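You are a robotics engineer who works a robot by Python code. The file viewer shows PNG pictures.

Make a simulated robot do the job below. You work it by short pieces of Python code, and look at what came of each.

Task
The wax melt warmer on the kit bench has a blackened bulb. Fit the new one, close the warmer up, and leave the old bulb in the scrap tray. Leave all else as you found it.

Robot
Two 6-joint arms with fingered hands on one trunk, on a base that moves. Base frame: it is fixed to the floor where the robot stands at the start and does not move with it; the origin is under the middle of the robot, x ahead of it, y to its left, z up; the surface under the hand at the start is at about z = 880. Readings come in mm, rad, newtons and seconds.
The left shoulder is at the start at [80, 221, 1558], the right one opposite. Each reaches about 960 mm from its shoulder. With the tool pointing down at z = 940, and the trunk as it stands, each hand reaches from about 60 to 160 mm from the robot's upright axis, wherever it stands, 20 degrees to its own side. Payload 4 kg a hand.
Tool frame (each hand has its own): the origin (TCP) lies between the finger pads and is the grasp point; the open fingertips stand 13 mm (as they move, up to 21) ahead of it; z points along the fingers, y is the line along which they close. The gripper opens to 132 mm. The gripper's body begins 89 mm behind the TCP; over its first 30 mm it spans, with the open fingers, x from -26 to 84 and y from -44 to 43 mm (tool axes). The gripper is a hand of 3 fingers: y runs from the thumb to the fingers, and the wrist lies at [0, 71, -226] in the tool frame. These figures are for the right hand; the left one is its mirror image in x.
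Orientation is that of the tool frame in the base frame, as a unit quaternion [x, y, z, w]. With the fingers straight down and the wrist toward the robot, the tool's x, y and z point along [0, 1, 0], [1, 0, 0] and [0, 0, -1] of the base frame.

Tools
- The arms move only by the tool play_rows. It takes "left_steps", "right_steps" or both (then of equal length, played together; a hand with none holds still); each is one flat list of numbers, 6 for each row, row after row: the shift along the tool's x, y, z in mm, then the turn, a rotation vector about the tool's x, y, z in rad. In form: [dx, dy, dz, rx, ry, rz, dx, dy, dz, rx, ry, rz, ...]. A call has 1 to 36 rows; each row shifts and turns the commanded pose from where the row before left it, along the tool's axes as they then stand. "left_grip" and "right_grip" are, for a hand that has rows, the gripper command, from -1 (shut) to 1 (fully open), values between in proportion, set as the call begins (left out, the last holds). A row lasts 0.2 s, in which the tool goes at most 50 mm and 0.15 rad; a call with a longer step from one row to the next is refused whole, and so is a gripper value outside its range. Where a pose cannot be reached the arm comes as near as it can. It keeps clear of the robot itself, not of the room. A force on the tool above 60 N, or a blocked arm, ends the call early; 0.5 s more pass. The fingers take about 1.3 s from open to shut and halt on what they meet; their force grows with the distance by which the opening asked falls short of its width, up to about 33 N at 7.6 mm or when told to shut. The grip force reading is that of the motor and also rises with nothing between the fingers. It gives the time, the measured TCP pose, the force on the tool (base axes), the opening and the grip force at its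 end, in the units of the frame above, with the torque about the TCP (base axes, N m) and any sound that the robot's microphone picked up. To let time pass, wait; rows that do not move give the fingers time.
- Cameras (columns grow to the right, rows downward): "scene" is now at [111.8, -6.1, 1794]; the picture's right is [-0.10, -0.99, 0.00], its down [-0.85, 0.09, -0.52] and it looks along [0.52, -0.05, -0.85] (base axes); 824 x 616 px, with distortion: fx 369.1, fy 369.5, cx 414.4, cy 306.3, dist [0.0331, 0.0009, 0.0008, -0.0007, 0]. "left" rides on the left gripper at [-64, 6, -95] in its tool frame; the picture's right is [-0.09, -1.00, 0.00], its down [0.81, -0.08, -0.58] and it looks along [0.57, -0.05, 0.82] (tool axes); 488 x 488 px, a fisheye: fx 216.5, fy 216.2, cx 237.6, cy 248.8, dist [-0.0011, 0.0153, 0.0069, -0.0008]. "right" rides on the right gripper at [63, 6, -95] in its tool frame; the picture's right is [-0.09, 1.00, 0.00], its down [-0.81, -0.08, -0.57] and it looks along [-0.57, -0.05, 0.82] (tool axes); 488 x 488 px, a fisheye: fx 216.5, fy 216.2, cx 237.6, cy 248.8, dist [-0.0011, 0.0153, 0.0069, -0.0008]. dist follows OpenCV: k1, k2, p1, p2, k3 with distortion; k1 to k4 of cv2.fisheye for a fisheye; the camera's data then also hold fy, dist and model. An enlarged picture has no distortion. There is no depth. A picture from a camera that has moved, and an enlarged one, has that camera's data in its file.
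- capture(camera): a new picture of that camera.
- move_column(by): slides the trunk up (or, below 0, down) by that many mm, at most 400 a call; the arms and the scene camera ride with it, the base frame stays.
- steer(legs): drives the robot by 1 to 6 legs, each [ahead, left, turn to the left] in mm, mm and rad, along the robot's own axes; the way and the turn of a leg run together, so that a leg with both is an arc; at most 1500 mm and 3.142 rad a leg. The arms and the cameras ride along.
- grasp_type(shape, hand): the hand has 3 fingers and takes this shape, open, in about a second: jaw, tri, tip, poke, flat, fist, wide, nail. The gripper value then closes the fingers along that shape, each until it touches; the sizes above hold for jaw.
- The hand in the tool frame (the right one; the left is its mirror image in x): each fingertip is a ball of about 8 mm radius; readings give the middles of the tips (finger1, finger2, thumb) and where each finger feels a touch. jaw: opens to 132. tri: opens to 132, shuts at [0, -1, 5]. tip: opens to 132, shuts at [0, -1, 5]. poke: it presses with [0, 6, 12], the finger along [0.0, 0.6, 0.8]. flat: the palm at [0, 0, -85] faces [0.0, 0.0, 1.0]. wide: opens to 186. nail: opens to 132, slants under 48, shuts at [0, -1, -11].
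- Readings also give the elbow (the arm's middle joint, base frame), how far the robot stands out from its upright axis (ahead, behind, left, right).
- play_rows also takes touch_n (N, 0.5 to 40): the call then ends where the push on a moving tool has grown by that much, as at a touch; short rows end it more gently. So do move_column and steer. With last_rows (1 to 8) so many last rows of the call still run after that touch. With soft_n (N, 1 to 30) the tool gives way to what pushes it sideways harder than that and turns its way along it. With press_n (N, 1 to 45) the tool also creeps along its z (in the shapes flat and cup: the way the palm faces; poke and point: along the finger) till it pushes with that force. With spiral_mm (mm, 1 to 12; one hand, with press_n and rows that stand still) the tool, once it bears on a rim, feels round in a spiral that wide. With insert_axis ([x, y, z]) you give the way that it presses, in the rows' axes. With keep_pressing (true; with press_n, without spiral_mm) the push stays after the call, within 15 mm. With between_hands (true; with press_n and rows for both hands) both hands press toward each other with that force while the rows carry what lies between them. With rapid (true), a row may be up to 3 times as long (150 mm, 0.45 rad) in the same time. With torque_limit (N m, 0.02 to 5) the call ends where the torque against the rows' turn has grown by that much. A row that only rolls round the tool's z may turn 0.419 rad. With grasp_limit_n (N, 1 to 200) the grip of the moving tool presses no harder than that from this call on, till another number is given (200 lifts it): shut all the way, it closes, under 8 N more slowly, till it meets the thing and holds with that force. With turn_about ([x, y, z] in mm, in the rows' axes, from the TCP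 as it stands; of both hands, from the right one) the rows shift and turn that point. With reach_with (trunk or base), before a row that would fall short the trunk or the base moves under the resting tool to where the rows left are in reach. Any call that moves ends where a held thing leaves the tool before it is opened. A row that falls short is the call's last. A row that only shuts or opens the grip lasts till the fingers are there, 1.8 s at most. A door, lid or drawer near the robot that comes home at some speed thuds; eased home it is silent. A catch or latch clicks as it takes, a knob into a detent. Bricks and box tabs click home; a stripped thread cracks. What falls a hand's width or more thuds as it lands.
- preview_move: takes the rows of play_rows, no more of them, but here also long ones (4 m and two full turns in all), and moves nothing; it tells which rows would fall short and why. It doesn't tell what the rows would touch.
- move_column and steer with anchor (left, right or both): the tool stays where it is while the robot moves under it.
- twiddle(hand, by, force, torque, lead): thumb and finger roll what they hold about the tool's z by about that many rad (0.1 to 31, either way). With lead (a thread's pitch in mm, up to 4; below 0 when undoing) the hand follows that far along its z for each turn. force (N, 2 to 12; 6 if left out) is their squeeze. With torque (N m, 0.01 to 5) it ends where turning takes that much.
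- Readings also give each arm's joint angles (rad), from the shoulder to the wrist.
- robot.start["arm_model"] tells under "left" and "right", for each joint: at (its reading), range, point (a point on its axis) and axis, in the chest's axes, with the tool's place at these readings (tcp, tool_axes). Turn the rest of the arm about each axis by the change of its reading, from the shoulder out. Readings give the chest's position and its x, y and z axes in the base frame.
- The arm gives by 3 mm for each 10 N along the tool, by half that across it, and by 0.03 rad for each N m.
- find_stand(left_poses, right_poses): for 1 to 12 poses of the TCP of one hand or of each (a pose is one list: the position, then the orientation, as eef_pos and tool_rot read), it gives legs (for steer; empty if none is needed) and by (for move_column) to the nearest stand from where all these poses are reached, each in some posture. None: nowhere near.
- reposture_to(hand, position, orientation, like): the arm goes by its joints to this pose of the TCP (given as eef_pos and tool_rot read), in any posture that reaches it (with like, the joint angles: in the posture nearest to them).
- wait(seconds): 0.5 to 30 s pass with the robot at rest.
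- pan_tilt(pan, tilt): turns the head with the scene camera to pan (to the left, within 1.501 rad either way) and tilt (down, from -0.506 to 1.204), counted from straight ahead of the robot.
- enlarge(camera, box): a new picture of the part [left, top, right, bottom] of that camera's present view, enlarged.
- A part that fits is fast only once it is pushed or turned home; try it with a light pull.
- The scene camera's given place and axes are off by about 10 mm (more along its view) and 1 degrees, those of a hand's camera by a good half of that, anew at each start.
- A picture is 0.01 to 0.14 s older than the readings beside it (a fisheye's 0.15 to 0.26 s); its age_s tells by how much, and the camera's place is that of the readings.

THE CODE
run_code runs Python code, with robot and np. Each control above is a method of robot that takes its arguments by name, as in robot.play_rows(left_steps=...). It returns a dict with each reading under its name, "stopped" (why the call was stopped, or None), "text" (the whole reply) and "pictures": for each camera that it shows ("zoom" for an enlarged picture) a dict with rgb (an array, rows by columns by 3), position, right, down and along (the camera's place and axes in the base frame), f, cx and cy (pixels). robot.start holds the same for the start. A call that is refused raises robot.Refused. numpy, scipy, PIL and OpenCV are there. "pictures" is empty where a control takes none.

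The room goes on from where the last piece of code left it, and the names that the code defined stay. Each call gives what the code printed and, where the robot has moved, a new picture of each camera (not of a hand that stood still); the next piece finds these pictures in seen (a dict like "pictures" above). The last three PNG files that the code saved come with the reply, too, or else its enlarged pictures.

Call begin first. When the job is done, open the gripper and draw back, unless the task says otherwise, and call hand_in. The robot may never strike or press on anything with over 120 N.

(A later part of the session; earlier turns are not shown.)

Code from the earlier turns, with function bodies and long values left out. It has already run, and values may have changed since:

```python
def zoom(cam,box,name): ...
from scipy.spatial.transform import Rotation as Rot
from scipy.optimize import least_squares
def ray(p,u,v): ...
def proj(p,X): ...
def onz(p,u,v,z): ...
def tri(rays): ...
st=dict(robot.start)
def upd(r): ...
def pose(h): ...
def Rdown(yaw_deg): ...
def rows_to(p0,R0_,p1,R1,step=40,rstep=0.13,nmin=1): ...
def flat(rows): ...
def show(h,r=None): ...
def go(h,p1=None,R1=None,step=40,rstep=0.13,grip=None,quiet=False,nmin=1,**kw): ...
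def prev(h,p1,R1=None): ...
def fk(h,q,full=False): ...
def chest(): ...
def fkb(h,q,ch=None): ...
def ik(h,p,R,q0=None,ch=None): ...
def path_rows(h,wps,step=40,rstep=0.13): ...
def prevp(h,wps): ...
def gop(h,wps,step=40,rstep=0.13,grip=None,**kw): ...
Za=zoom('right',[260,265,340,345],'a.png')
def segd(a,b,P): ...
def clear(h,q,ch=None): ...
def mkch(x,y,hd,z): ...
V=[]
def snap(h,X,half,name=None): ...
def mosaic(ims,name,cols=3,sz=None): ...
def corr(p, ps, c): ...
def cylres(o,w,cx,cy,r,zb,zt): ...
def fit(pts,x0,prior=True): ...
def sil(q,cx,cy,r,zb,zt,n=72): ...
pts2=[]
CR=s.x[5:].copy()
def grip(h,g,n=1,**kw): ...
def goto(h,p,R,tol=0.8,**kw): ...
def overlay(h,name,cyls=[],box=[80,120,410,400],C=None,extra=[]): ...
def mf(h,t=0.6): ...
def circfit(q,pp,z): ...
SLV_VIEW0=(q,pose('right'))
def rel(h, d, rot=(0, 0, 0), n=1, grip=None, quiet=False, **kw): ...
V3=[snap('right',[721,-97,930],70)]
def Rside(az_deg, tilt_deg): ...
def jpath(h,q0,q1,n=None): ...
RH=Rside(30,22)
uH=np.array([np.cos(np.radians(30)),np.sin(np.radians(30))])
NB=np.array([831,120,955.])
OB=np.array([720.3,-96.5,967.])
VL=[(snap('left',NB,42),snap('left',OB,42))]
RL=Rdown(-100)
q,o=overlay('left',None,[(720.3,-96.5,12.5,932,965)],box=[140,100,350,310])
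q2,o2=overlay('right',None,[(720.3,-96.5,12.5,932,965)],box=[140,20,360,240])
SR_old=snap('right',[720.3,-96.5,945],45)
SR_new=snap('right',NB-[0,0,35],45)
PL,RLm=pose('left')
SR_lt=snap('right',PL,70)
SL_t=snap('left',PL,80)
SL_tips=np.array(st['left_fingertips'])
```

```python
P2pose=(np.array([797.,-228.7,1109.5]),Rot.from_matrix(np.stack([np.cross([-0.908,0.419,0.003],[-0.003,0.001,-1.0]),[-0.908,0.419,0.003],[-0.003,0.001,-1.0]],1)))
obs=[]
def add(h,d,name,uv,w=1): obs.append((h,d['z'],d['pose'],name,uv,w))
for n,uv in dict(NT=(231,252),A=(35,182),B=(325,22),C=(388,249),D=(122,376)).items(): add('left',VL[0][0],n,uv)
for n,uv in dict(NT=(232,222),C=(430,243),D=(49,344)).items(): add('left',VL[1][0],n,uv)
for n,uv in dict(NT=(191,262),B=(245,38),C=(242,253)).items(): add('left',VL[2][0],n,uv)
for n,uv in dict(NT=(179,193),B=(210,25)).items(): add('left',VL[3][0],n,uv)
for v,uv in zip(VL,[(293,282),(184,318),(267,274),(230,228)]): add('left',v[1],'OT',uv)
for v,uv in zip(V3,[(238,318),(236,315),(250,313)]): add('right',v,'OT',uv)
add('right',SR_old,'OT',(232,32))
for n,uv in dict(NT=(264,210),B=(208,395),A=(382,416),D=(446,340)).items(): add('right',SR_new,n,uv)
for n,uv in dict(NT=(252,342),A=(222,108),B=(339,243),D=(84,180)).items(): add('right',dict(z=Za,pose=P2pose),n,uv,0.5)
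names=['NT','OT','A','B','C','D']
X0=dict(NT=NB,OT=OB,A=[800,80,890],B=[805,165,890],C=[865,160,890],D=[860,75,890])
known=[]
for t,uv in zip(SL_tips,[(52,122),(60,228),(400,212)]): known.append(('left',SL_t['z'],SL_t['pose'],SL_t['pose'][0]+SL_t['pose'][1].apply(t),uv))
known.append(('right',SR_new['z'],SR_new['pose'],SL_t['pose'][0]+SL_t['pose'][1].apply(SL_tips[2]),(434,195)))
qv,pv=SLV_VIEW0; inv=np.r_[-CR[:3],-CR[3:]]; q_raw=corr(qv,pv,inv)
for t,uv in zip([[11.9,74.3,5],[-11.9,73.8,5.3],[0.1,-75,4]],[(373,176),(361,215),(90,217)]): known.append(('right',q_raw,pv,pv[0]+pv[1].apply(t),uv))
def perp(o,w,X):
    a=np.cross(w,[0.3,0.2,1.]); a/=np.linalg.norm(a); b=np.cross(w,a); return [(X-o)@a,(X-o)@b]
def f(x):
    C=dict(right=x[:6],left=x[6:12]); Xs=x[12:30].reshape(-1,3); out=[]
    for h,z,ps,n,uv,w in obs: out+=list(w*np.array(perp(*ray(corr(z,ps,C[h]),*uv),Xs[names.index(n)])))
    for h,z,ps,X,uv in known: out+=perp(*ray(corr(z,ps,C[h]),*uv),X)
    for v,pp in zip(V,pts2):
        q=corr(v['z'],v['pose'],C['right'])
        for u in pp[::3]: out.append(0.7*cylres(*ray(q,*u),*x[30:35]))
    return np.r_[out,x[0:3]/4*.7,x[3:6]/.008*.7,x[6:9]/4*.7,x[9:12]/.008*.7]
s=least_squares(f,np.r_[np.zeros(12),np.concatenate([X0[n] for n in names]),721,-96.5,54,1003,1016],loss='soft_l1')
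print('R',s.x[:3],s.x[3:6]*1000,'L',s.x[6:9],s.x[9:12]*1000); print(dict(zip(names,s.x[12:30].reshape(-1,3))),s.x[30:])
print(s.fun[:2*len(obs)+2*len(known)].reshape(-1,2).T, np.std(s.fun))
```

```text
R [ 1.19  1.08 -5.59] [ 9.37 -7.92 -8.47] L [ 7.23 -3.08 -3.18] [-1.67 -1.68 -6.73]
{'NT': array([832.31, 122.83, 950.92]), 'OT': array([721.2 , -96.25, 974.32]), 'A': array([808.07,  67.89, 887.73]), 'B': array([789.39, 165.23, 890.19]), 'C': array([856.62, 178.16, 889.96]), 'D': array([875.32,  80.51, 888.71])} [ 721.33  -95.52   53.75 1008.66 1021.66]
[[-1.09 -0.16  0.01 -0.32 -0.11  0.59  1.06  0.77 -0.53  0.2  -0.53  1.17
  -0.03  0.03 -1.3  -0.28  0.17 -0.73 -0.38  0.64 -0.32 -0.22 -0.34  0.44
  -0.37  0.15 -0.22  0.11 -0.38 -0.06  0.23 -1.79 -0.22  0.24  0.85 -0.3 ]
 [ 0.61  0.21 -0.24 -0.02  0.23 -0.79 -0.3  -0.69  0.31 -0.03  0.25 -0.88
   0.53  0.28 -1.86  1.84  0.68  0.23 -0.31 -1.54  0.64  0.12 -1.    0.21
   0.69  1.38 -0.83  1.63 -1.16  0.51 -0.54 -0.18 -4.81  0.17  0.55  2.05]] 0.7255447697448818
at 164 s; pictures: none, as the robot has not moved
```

```python
CR=s.x[:6].copy(); CL=s.x[6:12].copy()
OB=s.x[15:18].copy(); NB=s.x[12:15].copy(); HOLD_CORNERS=s.x[18:30].reshape(-1,3).copy()
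F0=mf('right',1.0); print('F0',F0,'left',st.get('left_mean force'))
rel('right',[0,0,-16],n=16,touch_n=3); print(mf('right')-F0,st.get('right_touch'))
q,o=overlay('left','a.png',[(721.2,-96.2,12.5,940,972),(721.2,-96.2,57,881,900)],box=[140,80,350,290])
```

```text
F0 [0.14 0.01 0.13] left [-0.04, -0.35, 0.07]
right pos [ 673.1 -116.   922.3] z [0.804, 0.465, -0.37] y [0.501, -0.865, 0.001] F [0.3, 0.0, 1.6] T [-0.03, 0.0, -0.02] gap 0.0 gf 20.0 stop stopped in row 15 (right hand): the force on the tool changed by as much as was asked; the commanded pose now lies on the row's line, as far along as the tool got
[ 0.14 -0.05  0.03] [[10.7, 48.2, 4.7], [-8.7, 48.7, 5.6], [1.4, -47.9, 3.7]]
at 169 s; pictures: scene, right, a.png
```

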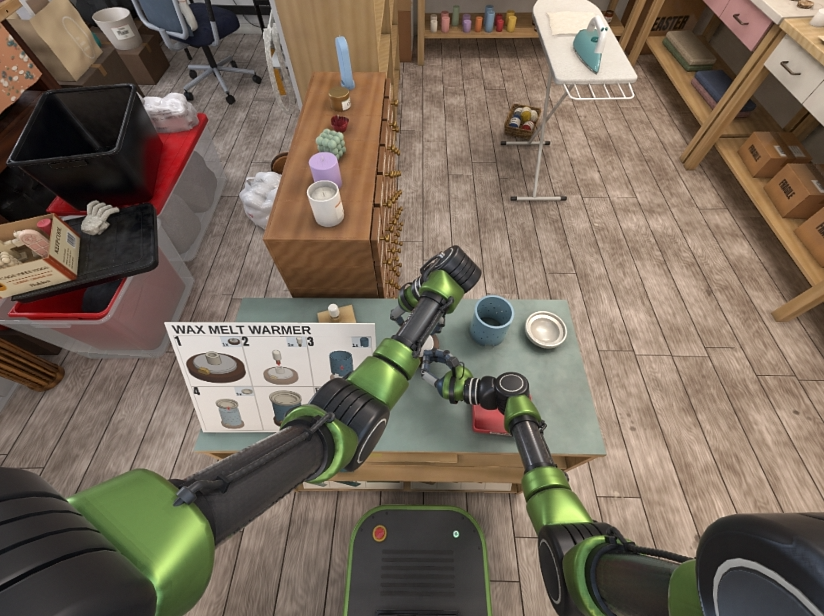

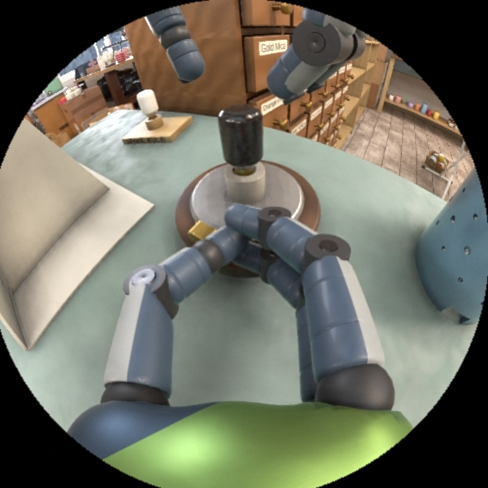

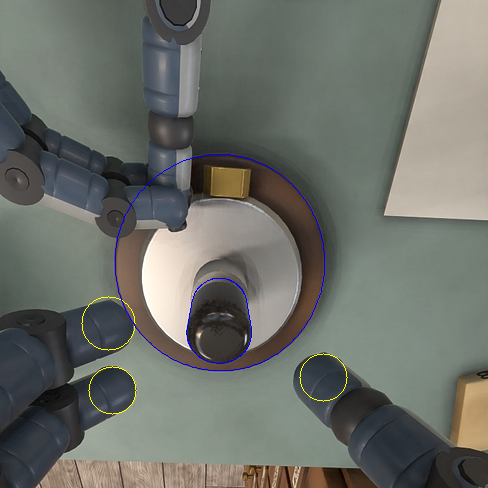

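```python
def upd(r):
    if 'clock' in r:
        for k in [k for k in st if k.endswith('_touch') or k.endswith('mean force')]: st.pop(k)
    for k,v in r.items():
        if k not in('pictures','text'): st[k]=v
    return r
def extra(r):
    std=('clock','left_','right_','trunk travel','robot x','stands out','chest','head pan')
    return [l for l in r['text'].split('\n') if not l.startswith(std) and 'joints allow' not in l]
def hold_base(n=10):
    P,R=pose('right'); ax=R.inv().apply([0,0,-1.])
    r=upd(robot.play_rows(right_steps=[0.]*6*5,press_n=n,insert_axis=[float(a) for a in ax],keep_pressing=True))
    show('right'); print(extra(r),st.get('right_touch'),mf('right'))
try: hold_base()
except robot.Refused as e: print('refused',e)
```

```text
right pos [ 673.1 -115.5  921. ] z [0.806, 0.465, -0.366] y [0.501, -0.865, 0.003] F [1.1, 0.6, 9.7] T [0.07, -0.04, -0.01] gap 0.0 gf 19.9 stop None
[] [None, [-11.6, -0.2, 7.9], None] [ 0.61 -0.33  9.84]
at 171 s; pictures: scene
```

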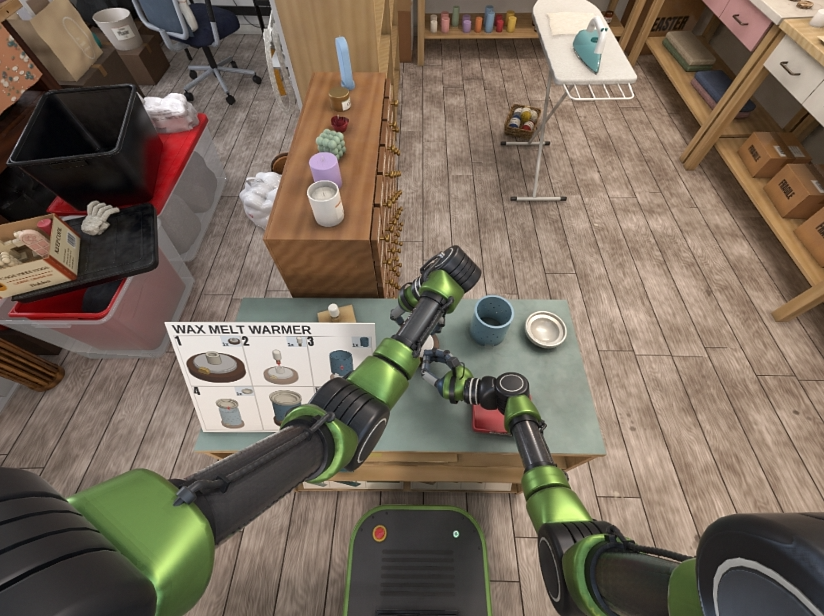

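```python
REF_old=snap('right',[721.2,-96.2,945],52)
tgt=np.r_[OB[:2],963]-RL.apply([0,1.0,0])
goto('left',tgt,RL,step=8,touch_n=3)
q,o1=overlay('left',None,[(721.2,-96.2,12.5,940,972)],box=[150,120,330,300])
r=grip('left',-0.5)
r=grip('left',-1,grasp_limit_n=4)
print(mf('left'),st['right_mean force'])
q,o=overlay('left',None,[(721.2,-96.2,12.5,940,972)],box=[150,120,330,300])
d=snap('right',[721.2,-96.2,945],70)
mosaic([REF_old['z']['rgb'],o1,o,d['z']['rgb']],'a.png',cols=2)
```

```text
left pos [723.5 -95.6 962.2] z [-0.0, -0.004, -1.0] y [-0.163, -0.987, 0.004] F [0.6, 1.2, -0.2] T [0.02, 0.0, 0.02] gap 52.3 gf 0.1 stop None
gap 33.0 gf 0.0 tips [[-12.0, 25.4, 4.6], [11.7, 25.1, 5.2], [-0.1, -25.8, 4.4]] F [-0.2, -0.2, -0.6] T [-0.03, 0.02, 0.03] None ['right_touch: [-, [-12.6, 0.5, 7.9], -]']
gap 17.7 gf 2.5 tips [[-11.9, 20.1, 5.2], [11.3, 15.8, 5.0], [0.1, -17.3, 3.4]] F [-0.2, 0.3, 0.0] T [0.01, 0.01, 0.02] None ['left_touch: [[-7.1, 13.6, 5.0], [7.1, 11.2, 5.4], [-0.4, -10.2, 4.6]]', 'right_touch: [-, [-13.2, 0.4, 8.7], -]']
[-0.06  0.79  0.86] [-0.32, -0.86, 9.59]
at 179 s; pictures: scene, left, a.png
```

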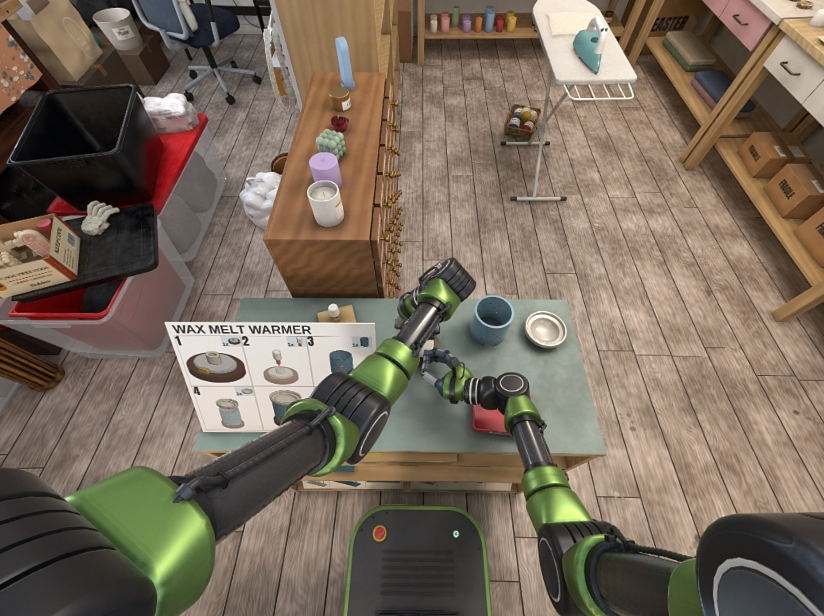

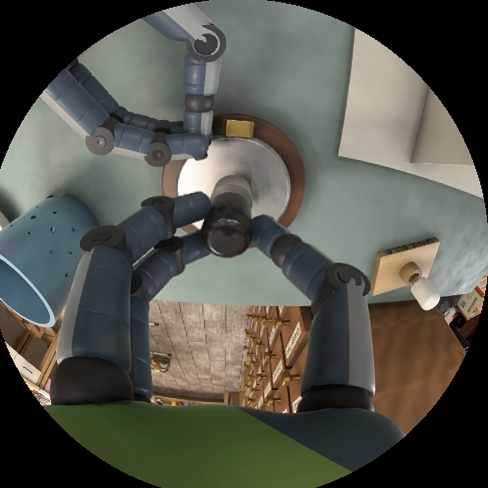

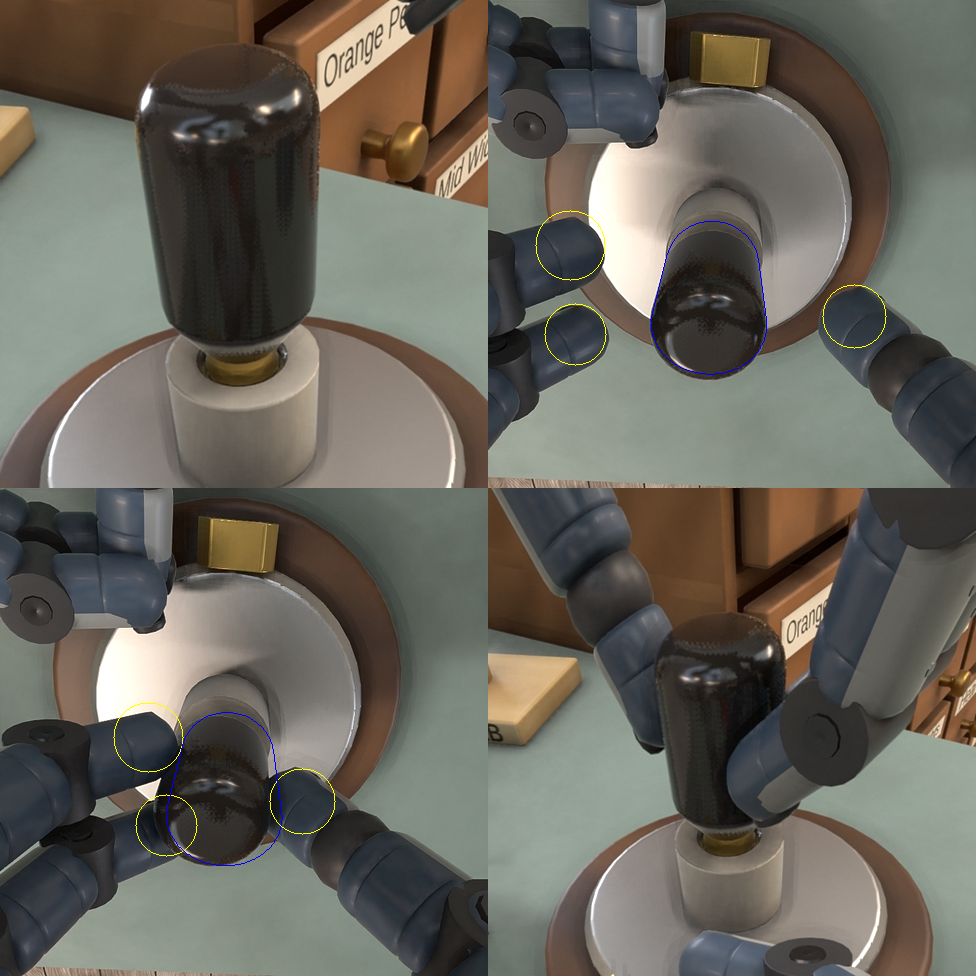

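```python
def fine(h,p,R,tol=0.7,rtol=0.006,n=6,gain=0.8,**kw):
    for i in range(n):
        P,Q=pose(h); d=np.array(p)-P; rv=(R*Q.inv()).as_rotvec()
        if np.linalg.norm(d)<tol and np.linalg.norm(rv)<rtol: break
        if np.linalg.norm(rv)<rtol*0.6: rv=rv*0
        r=rel(h,d*gain,rv*gain,n=max(2,int(np.linalg.norm(d)/5)+1),quiet=True,**kw)
        if r['stopped']: break
    print('fine',i,end=' '); show(h)
grip('left',-0.4)
tgt=np.r_[OB[:2],964]-RL.apply([0,1.8,0])
fine('left',tgt,RL)
grip('left',-0.55); grip('left',-1,grasp_limit_n=6)
F1=mf('left'); print(F1)
q,o=overlay('left',None,[(721.2,-96.2,12.5,940,972)],box=[150,120,330,300])
d=snap('right',[721.2,-96.2,945],70)
rel('left',[0,0,4],n=8,touch_n=2.5); print(mf('left'),st.get('left_touch'))
d2=snap('right',[721.2,-96.2,945],70)
mosaic([o,d['z']['rgb'],d2['z']['rgb']],'a.png',cols=3)
```

```text
gap 40.4 gf 0.1 tips [[-11.7, 28.2, 5.0], [12.2, 29.0, 4.6], [0.3, -29.2, 3.9]] F [-0.6, 0.9, 0.4] T [0.01, 0.01, 0.0] None ['right_touch: [-, [-12.2, -0.1, 8.0], -]']
fine 2 left pos [721.7 -94.9 963.6] z [-0.002, 0.0, -1.0] y [-0.173, -0.985, 0.0] F [-0.1, 0.6, 0.4] T [-0.03, 0.0, -0.03] gap 40.7 gf 0.1 stop None
gap 31.2 gf 0.0 tips [[-12.1, 22.9, 5.0], [11.7, 22.7, 4.7], [-0.2, -24.0, 4.0]] F [-0.4, -0.1, -0.3] T [0.0, -0.02, 0.0] None ['right_touch: [-, [-11.9, 0.3, 7.8], -]']
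gap 20.4 gf 4.0 tips [[-11.8, 18.4, 5.2], [12.4, 15.7, 4.5], [0.6, -17.5, 2.8]] F [0.3, -0.4, 0.0] T [-0.01, 0.05, 0.01] None ['left_touch: [[-8.1, 13.5, 5.3], [7.3, 11.0, 5.4], [-1.1, -10.4, 3.2]]', 'right_touch: [-, [-11.9, -0.9, 7.9], -]']
[-0.25 -0.52  0.21]
left pos [721.3 -94.5 965.8] z [-0.002, -0.002, -1.0] y [-0.175, -0.985, 0.002] F [0.1, -0.3, 1.2] T [0.03, -0.02, 0.01] gap 19.4 gf 5.5 stop stopped in row 6 (left hand): the force on the tool changed by as much as was asked; the commanded pose now lies on the row's line, as far along as the tool got
[ 0.08 -0.42 -0.3 ] [[-7.9, 13.3, 5.4], [6.4, 10.9, 4.4], [-1.4, -10.8, 3.9]]
at 187 s; pictures: scene, left, a.png
```

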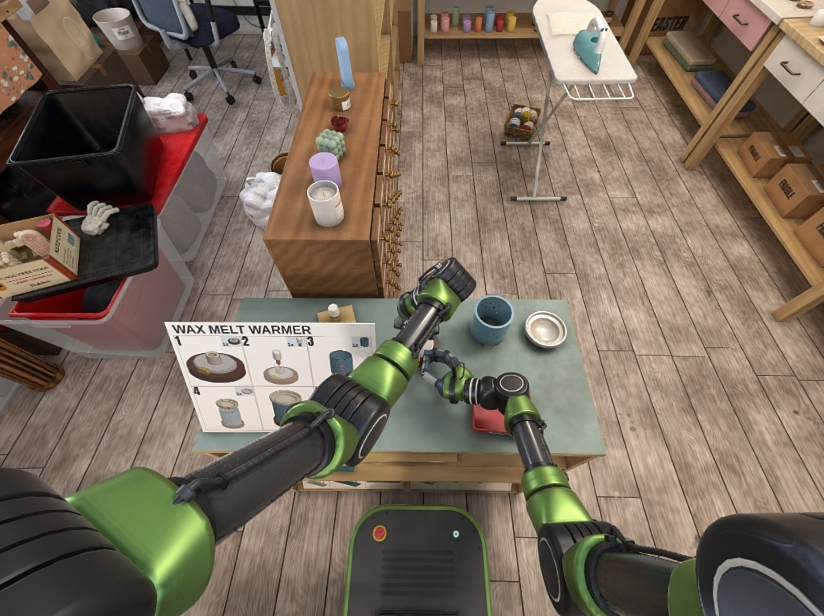

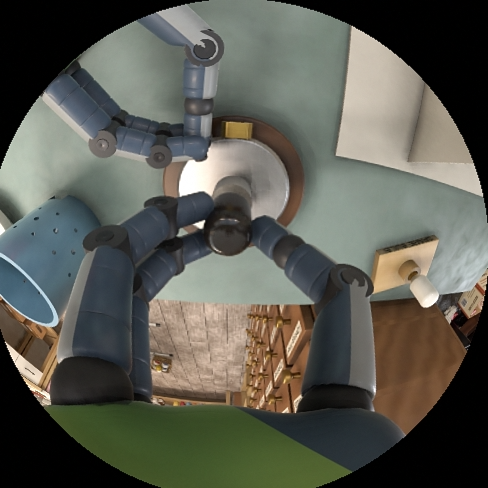

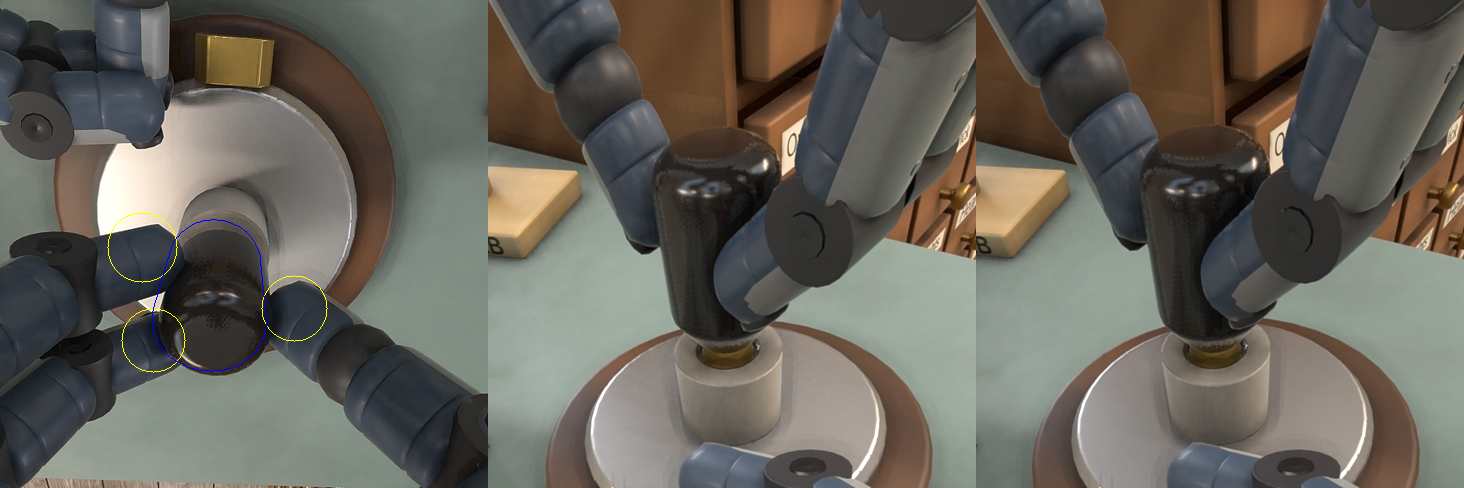

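```python
rel('left',[0,0,-1],n=2)
r=upd(robot.twiddle(hand='left',by=-6.3,force=6,lead=-2.8))
print(extra(r)); show('left'); show('right'); print(st['left_fingertips'],st.get('left_touch'))
q,o=overlay('left',None,[(721.2,-96.2,12.5,940,972)],box=[150,100,330,280])
d=snap('right',[721.2,-96.2,945],70)
mosaic([o,d['z']['rgb']],'a.png',cols=2)
```

```text
left pos [723.4 -93.5 965.3] z [-0.002, -0.002, -1.0] y [-0.175, -0.985, 0.002] F [-0.4, -0.2, 0.8] T [0.03, 0.0, -0.01] gap 19.6 gf 5.6 stop None
['fingers rolled: -6.301', 'strokes: 7']
left pos [721.2 -95.6 967.9] z [-0.008, -0.005, -1.0] y [-0.157, -0.988, 0.007] F [0.2, -1.2, 0.2] T [-0.04, 0.0, 0.07] gap 27.3 gf 0.1 stop None
right pos [ 673.5 -115.4  920.8] z [0.806, 0.466, -0.365] y [0.5, -0.866, -0.0] F [0.7, 0.4, 10.2] T [0.04, 0.0, 0.02] gap 0.0 gf 19.6 stop None
[[-11.8, 21.9, 4.9], [11.4, 21.1, 5.7], [-0.1, -23.7, 5.0]] None
at 255 s; pictures: scene, left, a.png
```

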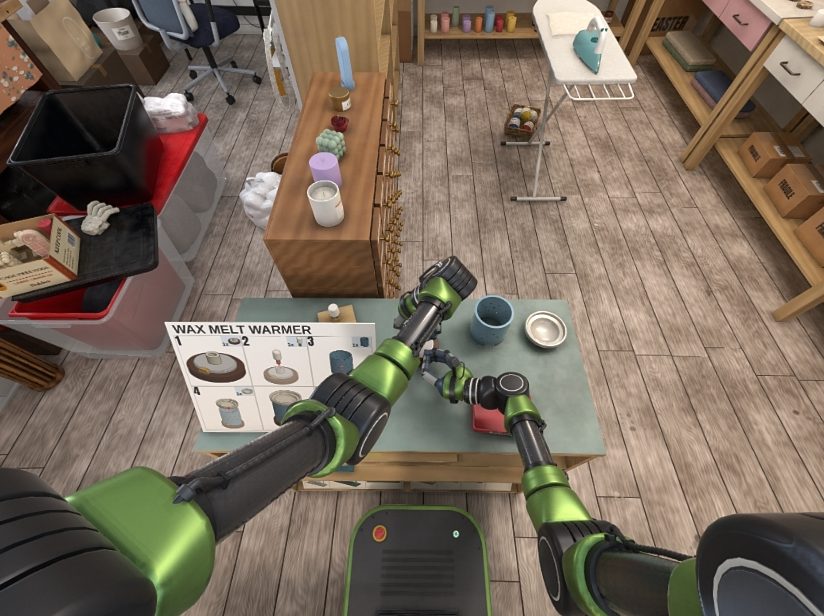

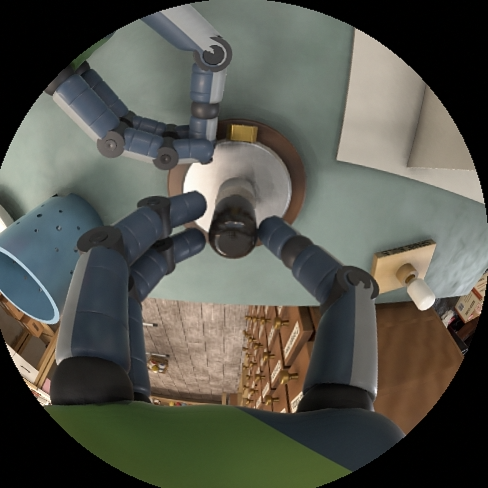

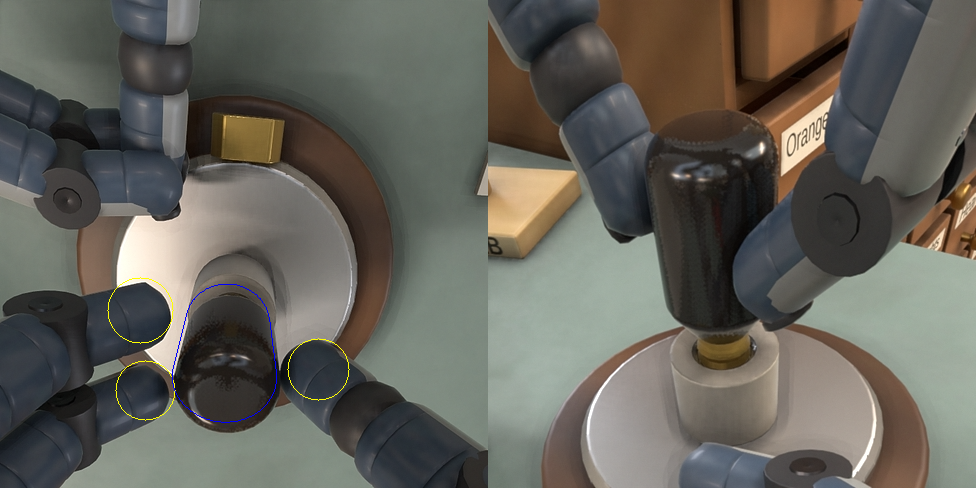

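```python
r=upd(robot.twiddle(hand='left',by=-19,force=6,lead=-2.8))
print(extra(r)); show('left'); show('right'); print(st['left_fingertips'],st.get('left_touch'))
q,o=overlay('left',None,[(721.2,-96.2,12.5,940,972)],box=[150,100,330,280])
d=snap('right',[721.2,-96.2,945],70)
mosaic([o,d['z']['rgb']],'a.png',cols=2)
```

```text
['fingers rolled: -6.458', 'strokes: 6']
left pos [718.6 -95.6 970.9] z [0.004, -0.002, -1.0] y [0.022, -1.0, 0.002] F [-0.6, -0.1, -0.1] T [0.03, 0.01, 0.0] gap 27.3 gf 0.1 stop None
right pos [ 673.6 -115.3  920.7] z [0.806, 0.466, -0.365] y [0.5, -0.866, -0.0] F [0.6, 0.9, 10.8] T [0.02, -0.03, -0.03] gap 0.0 gf 20.2 stop None
[[-13.0, 21.6, 6.9], [12.1, 22.1, 4.9], [-0.1, -23.7, 5.0]] None
at 319 s; pictures: scene, left, a.png
```

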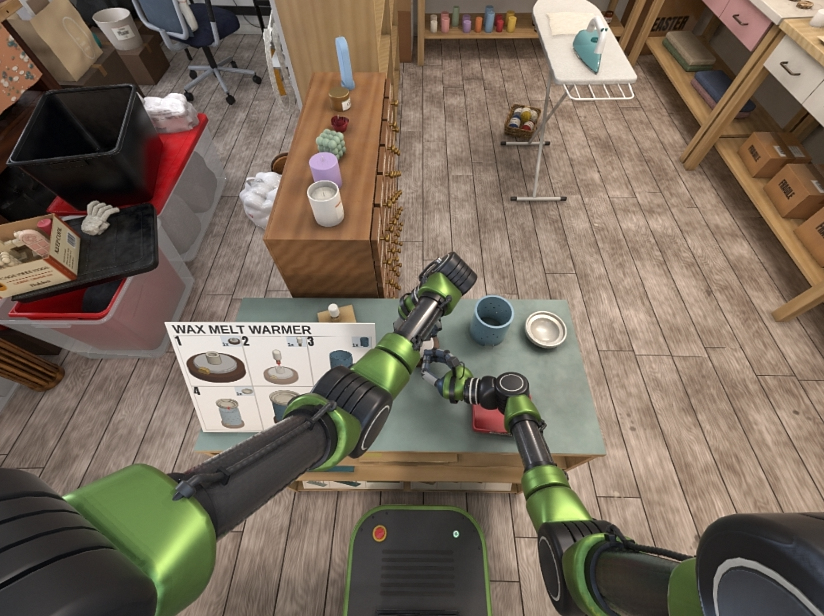

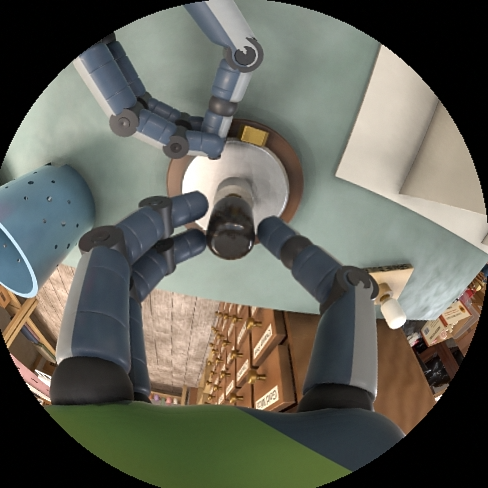

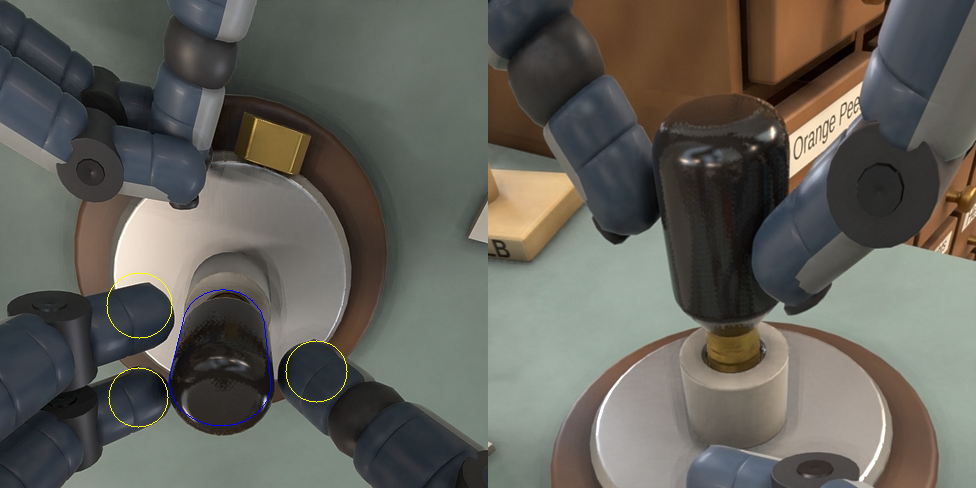

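```python
def bulb_xy_left():
    # centre from touches
    T=st.get('left_touch')
    if not T or any(t is None for t in T): return None
    T=np.array(T)[:,:2]; s=least_squares(lambda c:np.linalg.norm(T-c,axis=1)-12.3,[0,1.]); P,R=pose('left')
    return s.x,(P+R.apply([*s.x,5]))
grip('left',-0.42)
fine('left',np.r_[OB[:2],970.5]-RL.apply([0,1.8,0]),RL)
grip('left',-0.55); grip('left',-1,grasp_limit_n=6); print(bulb_xy_left())
r=upd(robot.twiddle(hand='left',by=-6.3,force=6,lead=-2.8))
print(r['stopped'],extra(r)); show('left'); show('right'); print(st['left_fingertips'],st.get('left_touch'))
q,o=overlay('left',None,[(721.2,-96.2,12.5,940,972)],box=[150,100,330,280])
d=snap('right',[721.2,-96.2,945],70)
mosaic([o,d['z']['rgb']],'a.png',cols=2)
```

```text
gap 38.4 gf 0.0 tips [[-12.6, 26.7, 6.5], [11.7, 27.2, 4.6], [-0.3, -28.0, 4.6]] F [0.4, -1.0, -0.3] T [0.03, 0.03, 0.0] None []
fine 5 left pos [721.4 -95.1 970. ] z [0.006, 0.001, -1.0] y [-0.167, -0.986, -0.002] F [0.1, 0.5, -0.1] T [-0.01, 0.03, 0.02] gap 38.8 gf 0.0 stop None
gap 28.9 gf 0.0 tips [[-12.6, 22.4, 5.0], [11.9, 22.8, 5.3], [-0.7, -24.3, 4.4]] F [0.7, -0.5, -0.3] T [0.01, -0.01, -0.01] None []
gap 19.6 gf 5.7 tips [[-11.9, 17.6, 3.8], [11.6, 17.4, 5.7], [0.7, -18.6, 4.2]] F [-0.7, -1.1, -0.2] T [-0.01, 0.01, 0.03] None ['left_touch: [[-8.4, 12.0, 4.9], [6.7, 13.0, 4.8], [-0.6, -11.4, 4.0]]']
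(array([-0.28,  1.98]), array([719.41, -95.7 , 964.19]))
None ['fingers rolled: -6.301', 'strokes: 6']
left pos [719.5 -96.2 973.2] z [0.009, -0.009, -1.0] y [-0.156, -0.988, 0.007] F [0.1, -0.5, 0.0] T [-0.03, -0.01, 0.0] gap 27.6 gf 0.1 stop None
right pos [ 673.4 -115.4  920.7] z [0.806, 0.466, -0.365] y [0.5, -0.866, -0.0] F [0.0, 0.2, 11.1] T [0.04, -0.06, -0.03] gap 0.0 gf 19.4 stop None
[[-12.0, 21.9, 4.8], [12.8, 21.8, 5.3], [-0.2, -23.2, 4.2]] None
at 391 s; pictures: scene, left, a.png
```

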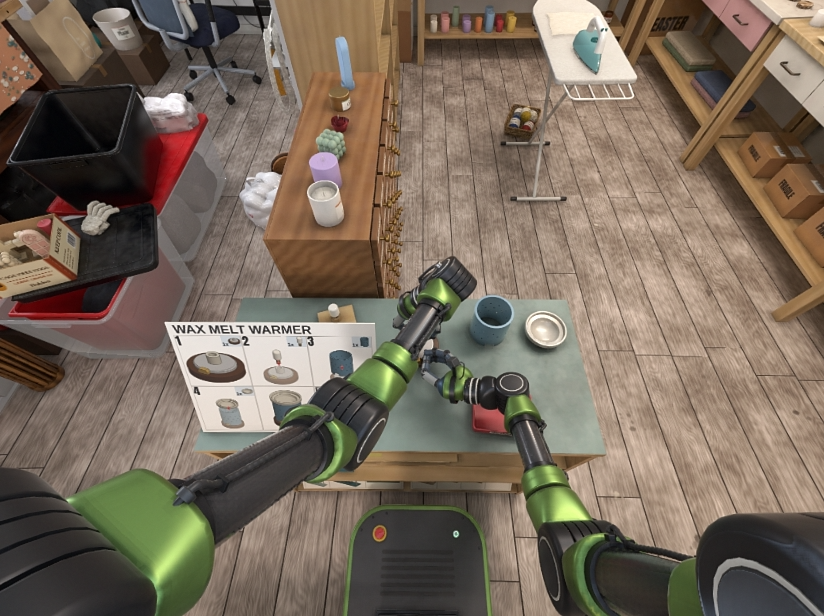

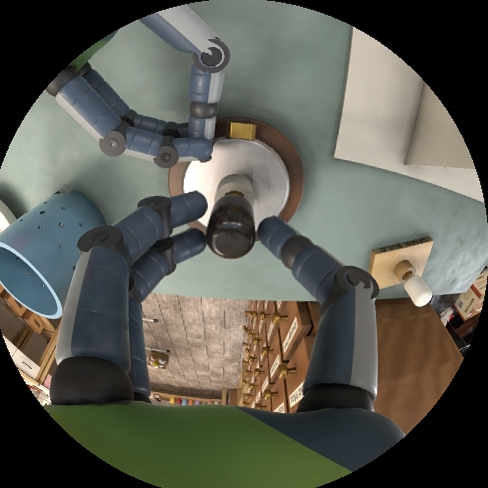

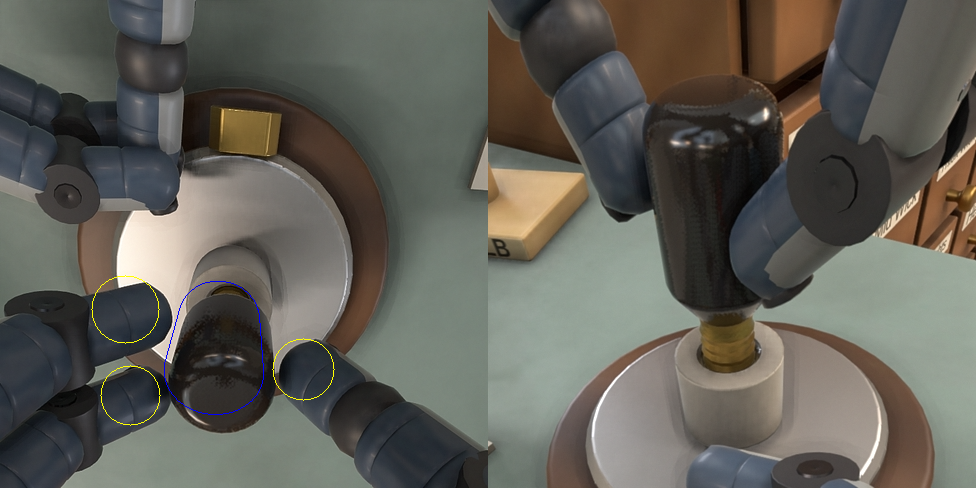

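```python
r=upd(robot.twiddle(hand='left',by=-6.3,force=6,lead=-2.8))
print(r['stopped'],extra(r)); show('left'); show('right'); print(st['left_fingertips'],st.get('left_touch'))
mf('left')
q,o=overlay('left',None,[(721.2,-96.2,12.5,940,972)],box=[150,100,330,280])
d=snap('right',[721.2,-96.2,950],70)
mosaic([o,d['z']['rgb']],'a.png',cols=2)
```

```text
it has come off its thread and is still held ['fingers rolled: -2.094', 'strokes: 2', 'stopped: it has come off its thread and is still held']
left pos [719.6 -94.6 976.8] z [0.015, -0.007, -1.0] y [-0.158, -0.988, 0.005] F [0.1, -0.4, -0.6] T [-0.05, 0.0, 0.01] gap 18.7 gf 5.5 stop it has come off its thread and is still held
right pos [ 673.3 -115.5  920.6] z [0.805, 0.465, -0.369] y [0.501, -0.866, 0.002] F [0.2, -0.1, 10.9] T [0.07, -0.04, 0.0] gap 0.0 gf 19.8 stop it has come off its thread and is still held
[[-12.5, 14.6, 5.6], [11.7, 17.3, 5.1], [-0.1, -19.1, 3.5]] [[-6.7, 12.0, 5.0], [9.2, 10.5, 4.7], [0.3, -12.8, 4.1]]
at 412 s; pictures: scene, left, a.png
```

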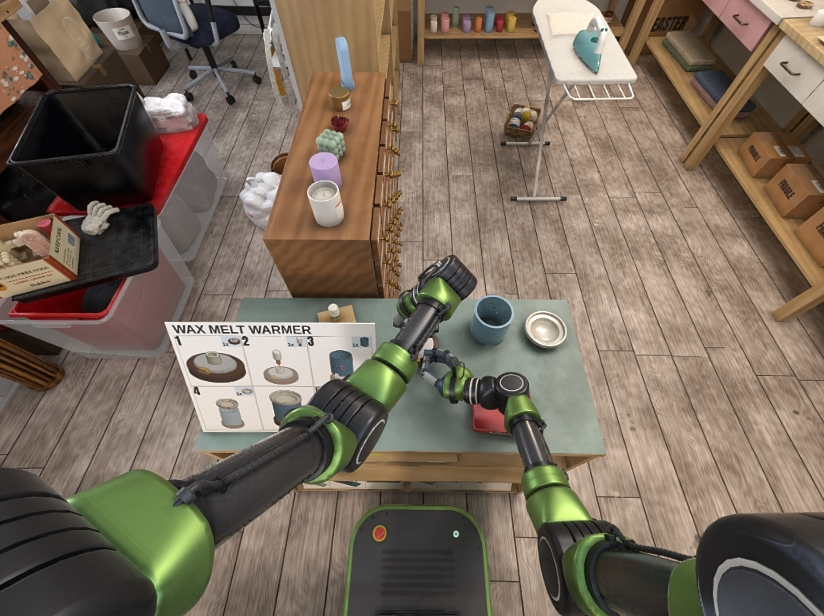

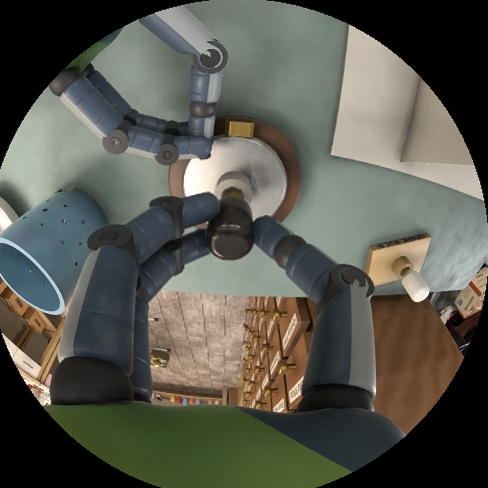

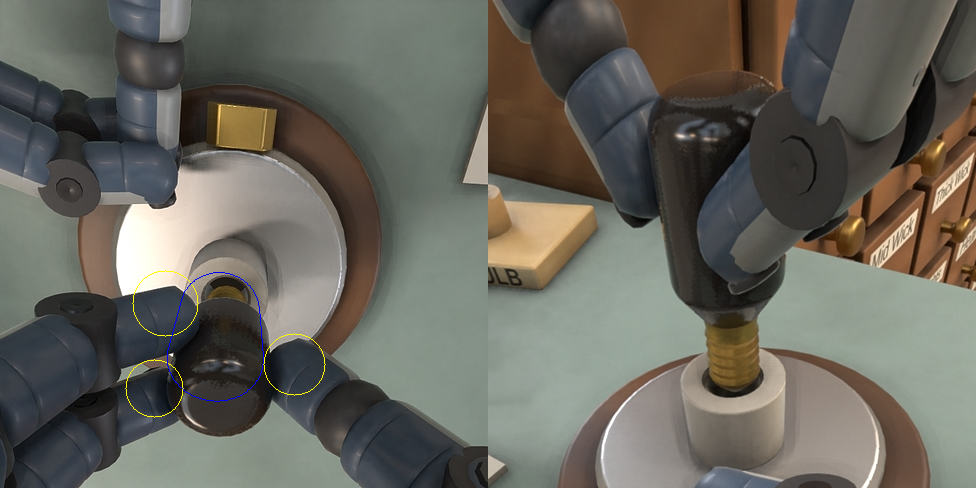

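```python
OFF_POSE=pose('left'); print(bulb_xy_left())
rel('left',[0,0,20],n=10,touch_n=3); print(st.get('left_touch'),mf('left'))
d=snap('right',[721.2,-96.2,955],85)
dl=snap('left',[721.2,-96.2,940],60)
SOCK_R=d; SOCK_L=dl
mosaic([dl['z']['rgb'],d['z']['rgb']],'a.png',cols=2)
```

```text
(array([0.67, 0.77]), array([720.22, -95.4 , 971.82]))
left pos [718.5 -93.5 998.2] z [0.013, -0.007, -1.0] y [-0.159, -0.987, 0.005] F [-0.6, 0.1, -1.9] T [0.01, 0.02, 0.02] gap 18.7 gf 5.9 stop None
[[-7.0, 10.6, 4.8], [8.9, 11.0, 4.5], [0.2, -11.8, 3.9]] [0.29 0.12 0.01]
at 415 s; pictures: scene, left, a.png
```

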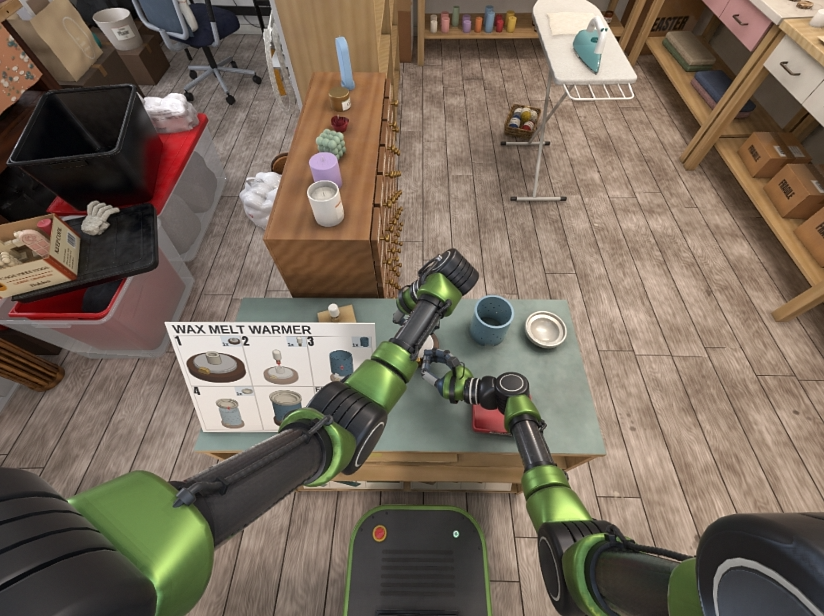

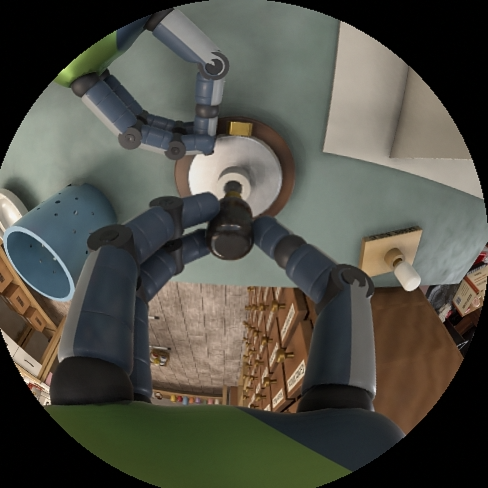

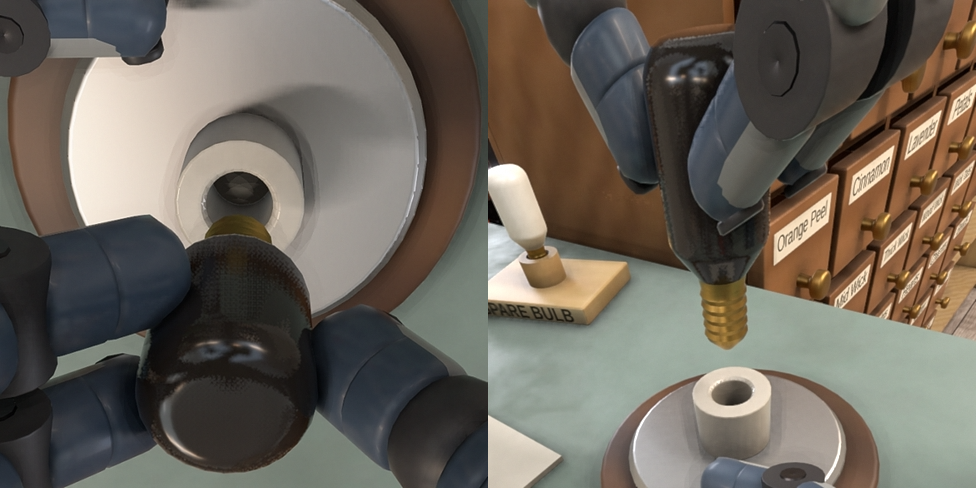

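```python
qr=corr(SOCK_R['z'],SOCK_R['pose'],CR); ql=corr(SOCK_L['z'],SOCK_L['pose'],CL)
print('socket',tri([ray(qr,244,391),ray(ql,240,201)]))
SOCK=tri([ray(qr,244,391),ray(ql,240,201)])[0]
def online(q,uv,xy):
    o,w=ray(q,*uv); t=((np.array(xy)-o[:2])@w[:2])/(w[:2]@w[:2]); return o+t*w
print('tip',online(qr,(238,350),[720,-94.5]),'cap top',online(qr,(235,283),[720,-94.5]))
q3=corr(V3[2]['full'],V3[2]['pose'],CR)
for uv in [(415,107),(451,165),(344,182)]: print('tray',onz(q3,*uv,903))
q3=corr(V[3]['full'],V[3]['pose'],CR)
for uv in [(278,263),(339,278),(318,313),(262,299)]: print('tray',onz(q3,*uv,903))
HOLD_POSE=pose('right')
rel('right',[0,0,14],n=4)
P,R=pose('right')
w=[(P+np.r_[-70*uH,35],RH),([590,-300,1020],RH),([600,-480,1060],Rside(20,22))]
r=prevp('right',w)
if 'every row' in r['text']: gop('right',w,step=25)
```

```text
socket (array([720.31, -95.53, 928.1 ]), [np.float64(0.042977111209245814), np.float64(0.04297711120916963)])
tip [720.07 -94.61 943.49] cap top [720.42 -95.21 963.35]
tray [ 565.15 -343.22  903.  ]
tray [ 465.65 -333.71  903.  ]
tray [ 590.86 -223.57  903.  ]
tray [ 592.95 -212.85  903.  ]
tray [ 565.45 -345.31  903.  ]
tray [ 454.46 -339.9   903.  ]
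tray [ 497.36 -201.04  903.  ]
right pos [ 673.5 -115.   930.4] z [0.805, 0.462, -0.371] y [0.498, -0.867, 0.002] F [-0.7, 0.2, -0.3] T [0.01, 0.0, 0.0] gap 0.0 gf 19.6 stop None
10 right hand would fall short: row 8, 9, 10 (row 8: joint 5 at its end (1 is at the shoulder); short by 13.0 mm and 0.0 rad; the last pose is in reach with the trunk moved by -500.0 mm; with reach_with the robot looks for a place from which the rows are in reach)
right fingertips at the last pose, as now bent (base frame): [[608.0, -478.0, 1071.0], [598.0, -480.0, 1049.0], [600.0, -478.0, 1061.0]]
at 417 s; pictures: scene, right
```

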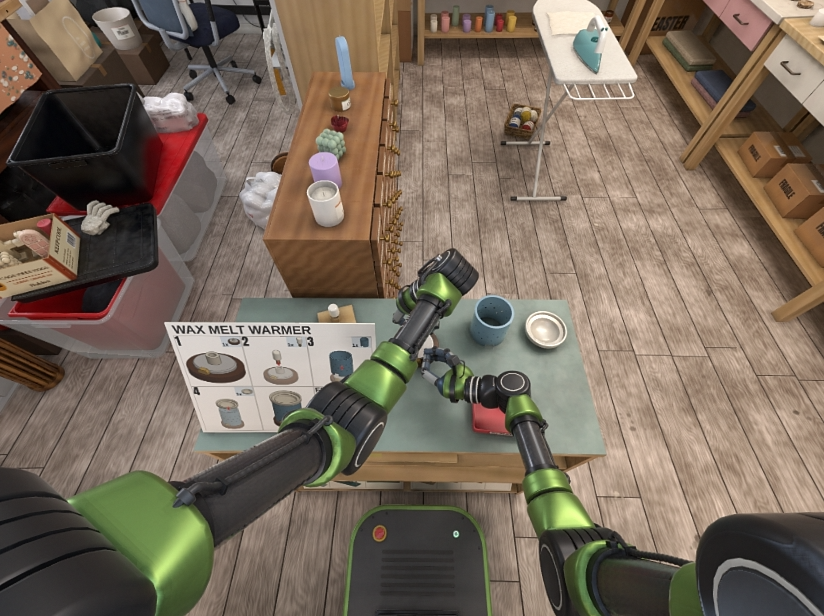

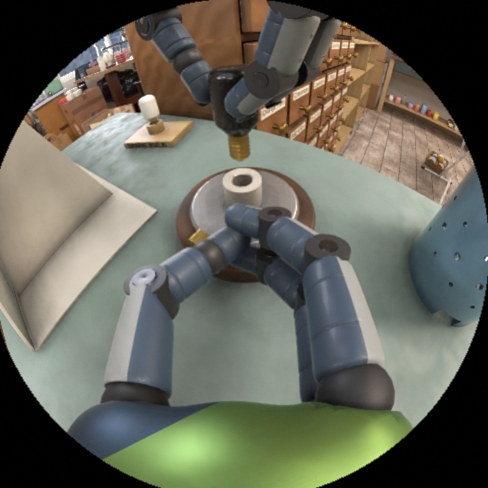

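```python
P,R=pose('right')
gop('right',[(P+np.r_[-60*uH,25],RH),(P+np.r_[-70*uH,70],RH)],step=20)
q0=np.array(st['right_joint angles']); Q_RPRE=q0.copy(); RPRE=pose('right')
q1=q0.copy(); q1[0]+=1.1
w=[(P,R) for P,R,_,_ in jpath('right',q0,q1,14)]
print([p.round() for p,_ in w[::3]])
r=prevp('right',w)
if 'every row' in r['text']: gop('right',w,step=50)
RT=Rdown(-105)
w=[([700,-120,1010],Rdown(-105)),([530,-272,990],Rdown(-115)),([530,-272,950],RT)]
r=prevp('left',w)
```

```text
right pos [ 612.6 -150.4 1000.8] z [0.802, 0.464, -0.375] y [0.501, -0.866, -0.0] F [-0.3, -0.9, 0.0] T [0.0, 0.02, 0.02] gap 0.0 gf 20.2 stop None
[array([ 618., -183., 1002.]), array([ 625., -280., 1002.]), array([ 610., -377., 1002.]), array([ 572., -467., 1002.]), array([ 515., -545., 1001.])]
14 every row is in reach
right fingertips at the last pose, as now bent (base frame): [[497.0, -573.0, 1012.0], [490.0, -566.0, 990.0], [493.0, -567.0, 1002.0]]
right pos [ 492.2 -565.8 1002.2] z [0.781, -0.507, -0.364] y [-0.543, -0.839, 0.003] F [1.0, -0.3, -0.1] T [-0.02, 0.01, 0.03] gap 0.0 gf 19.9 stop None
8 every row is in reach
left fingertips at the last pose, as now bent (base frame): [[514.0, -285.0, 945.0], [537.0, -293.0, 945.0], [534.0, -255.0, 946.0]]
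at 423 s; pictures: scene, right
```

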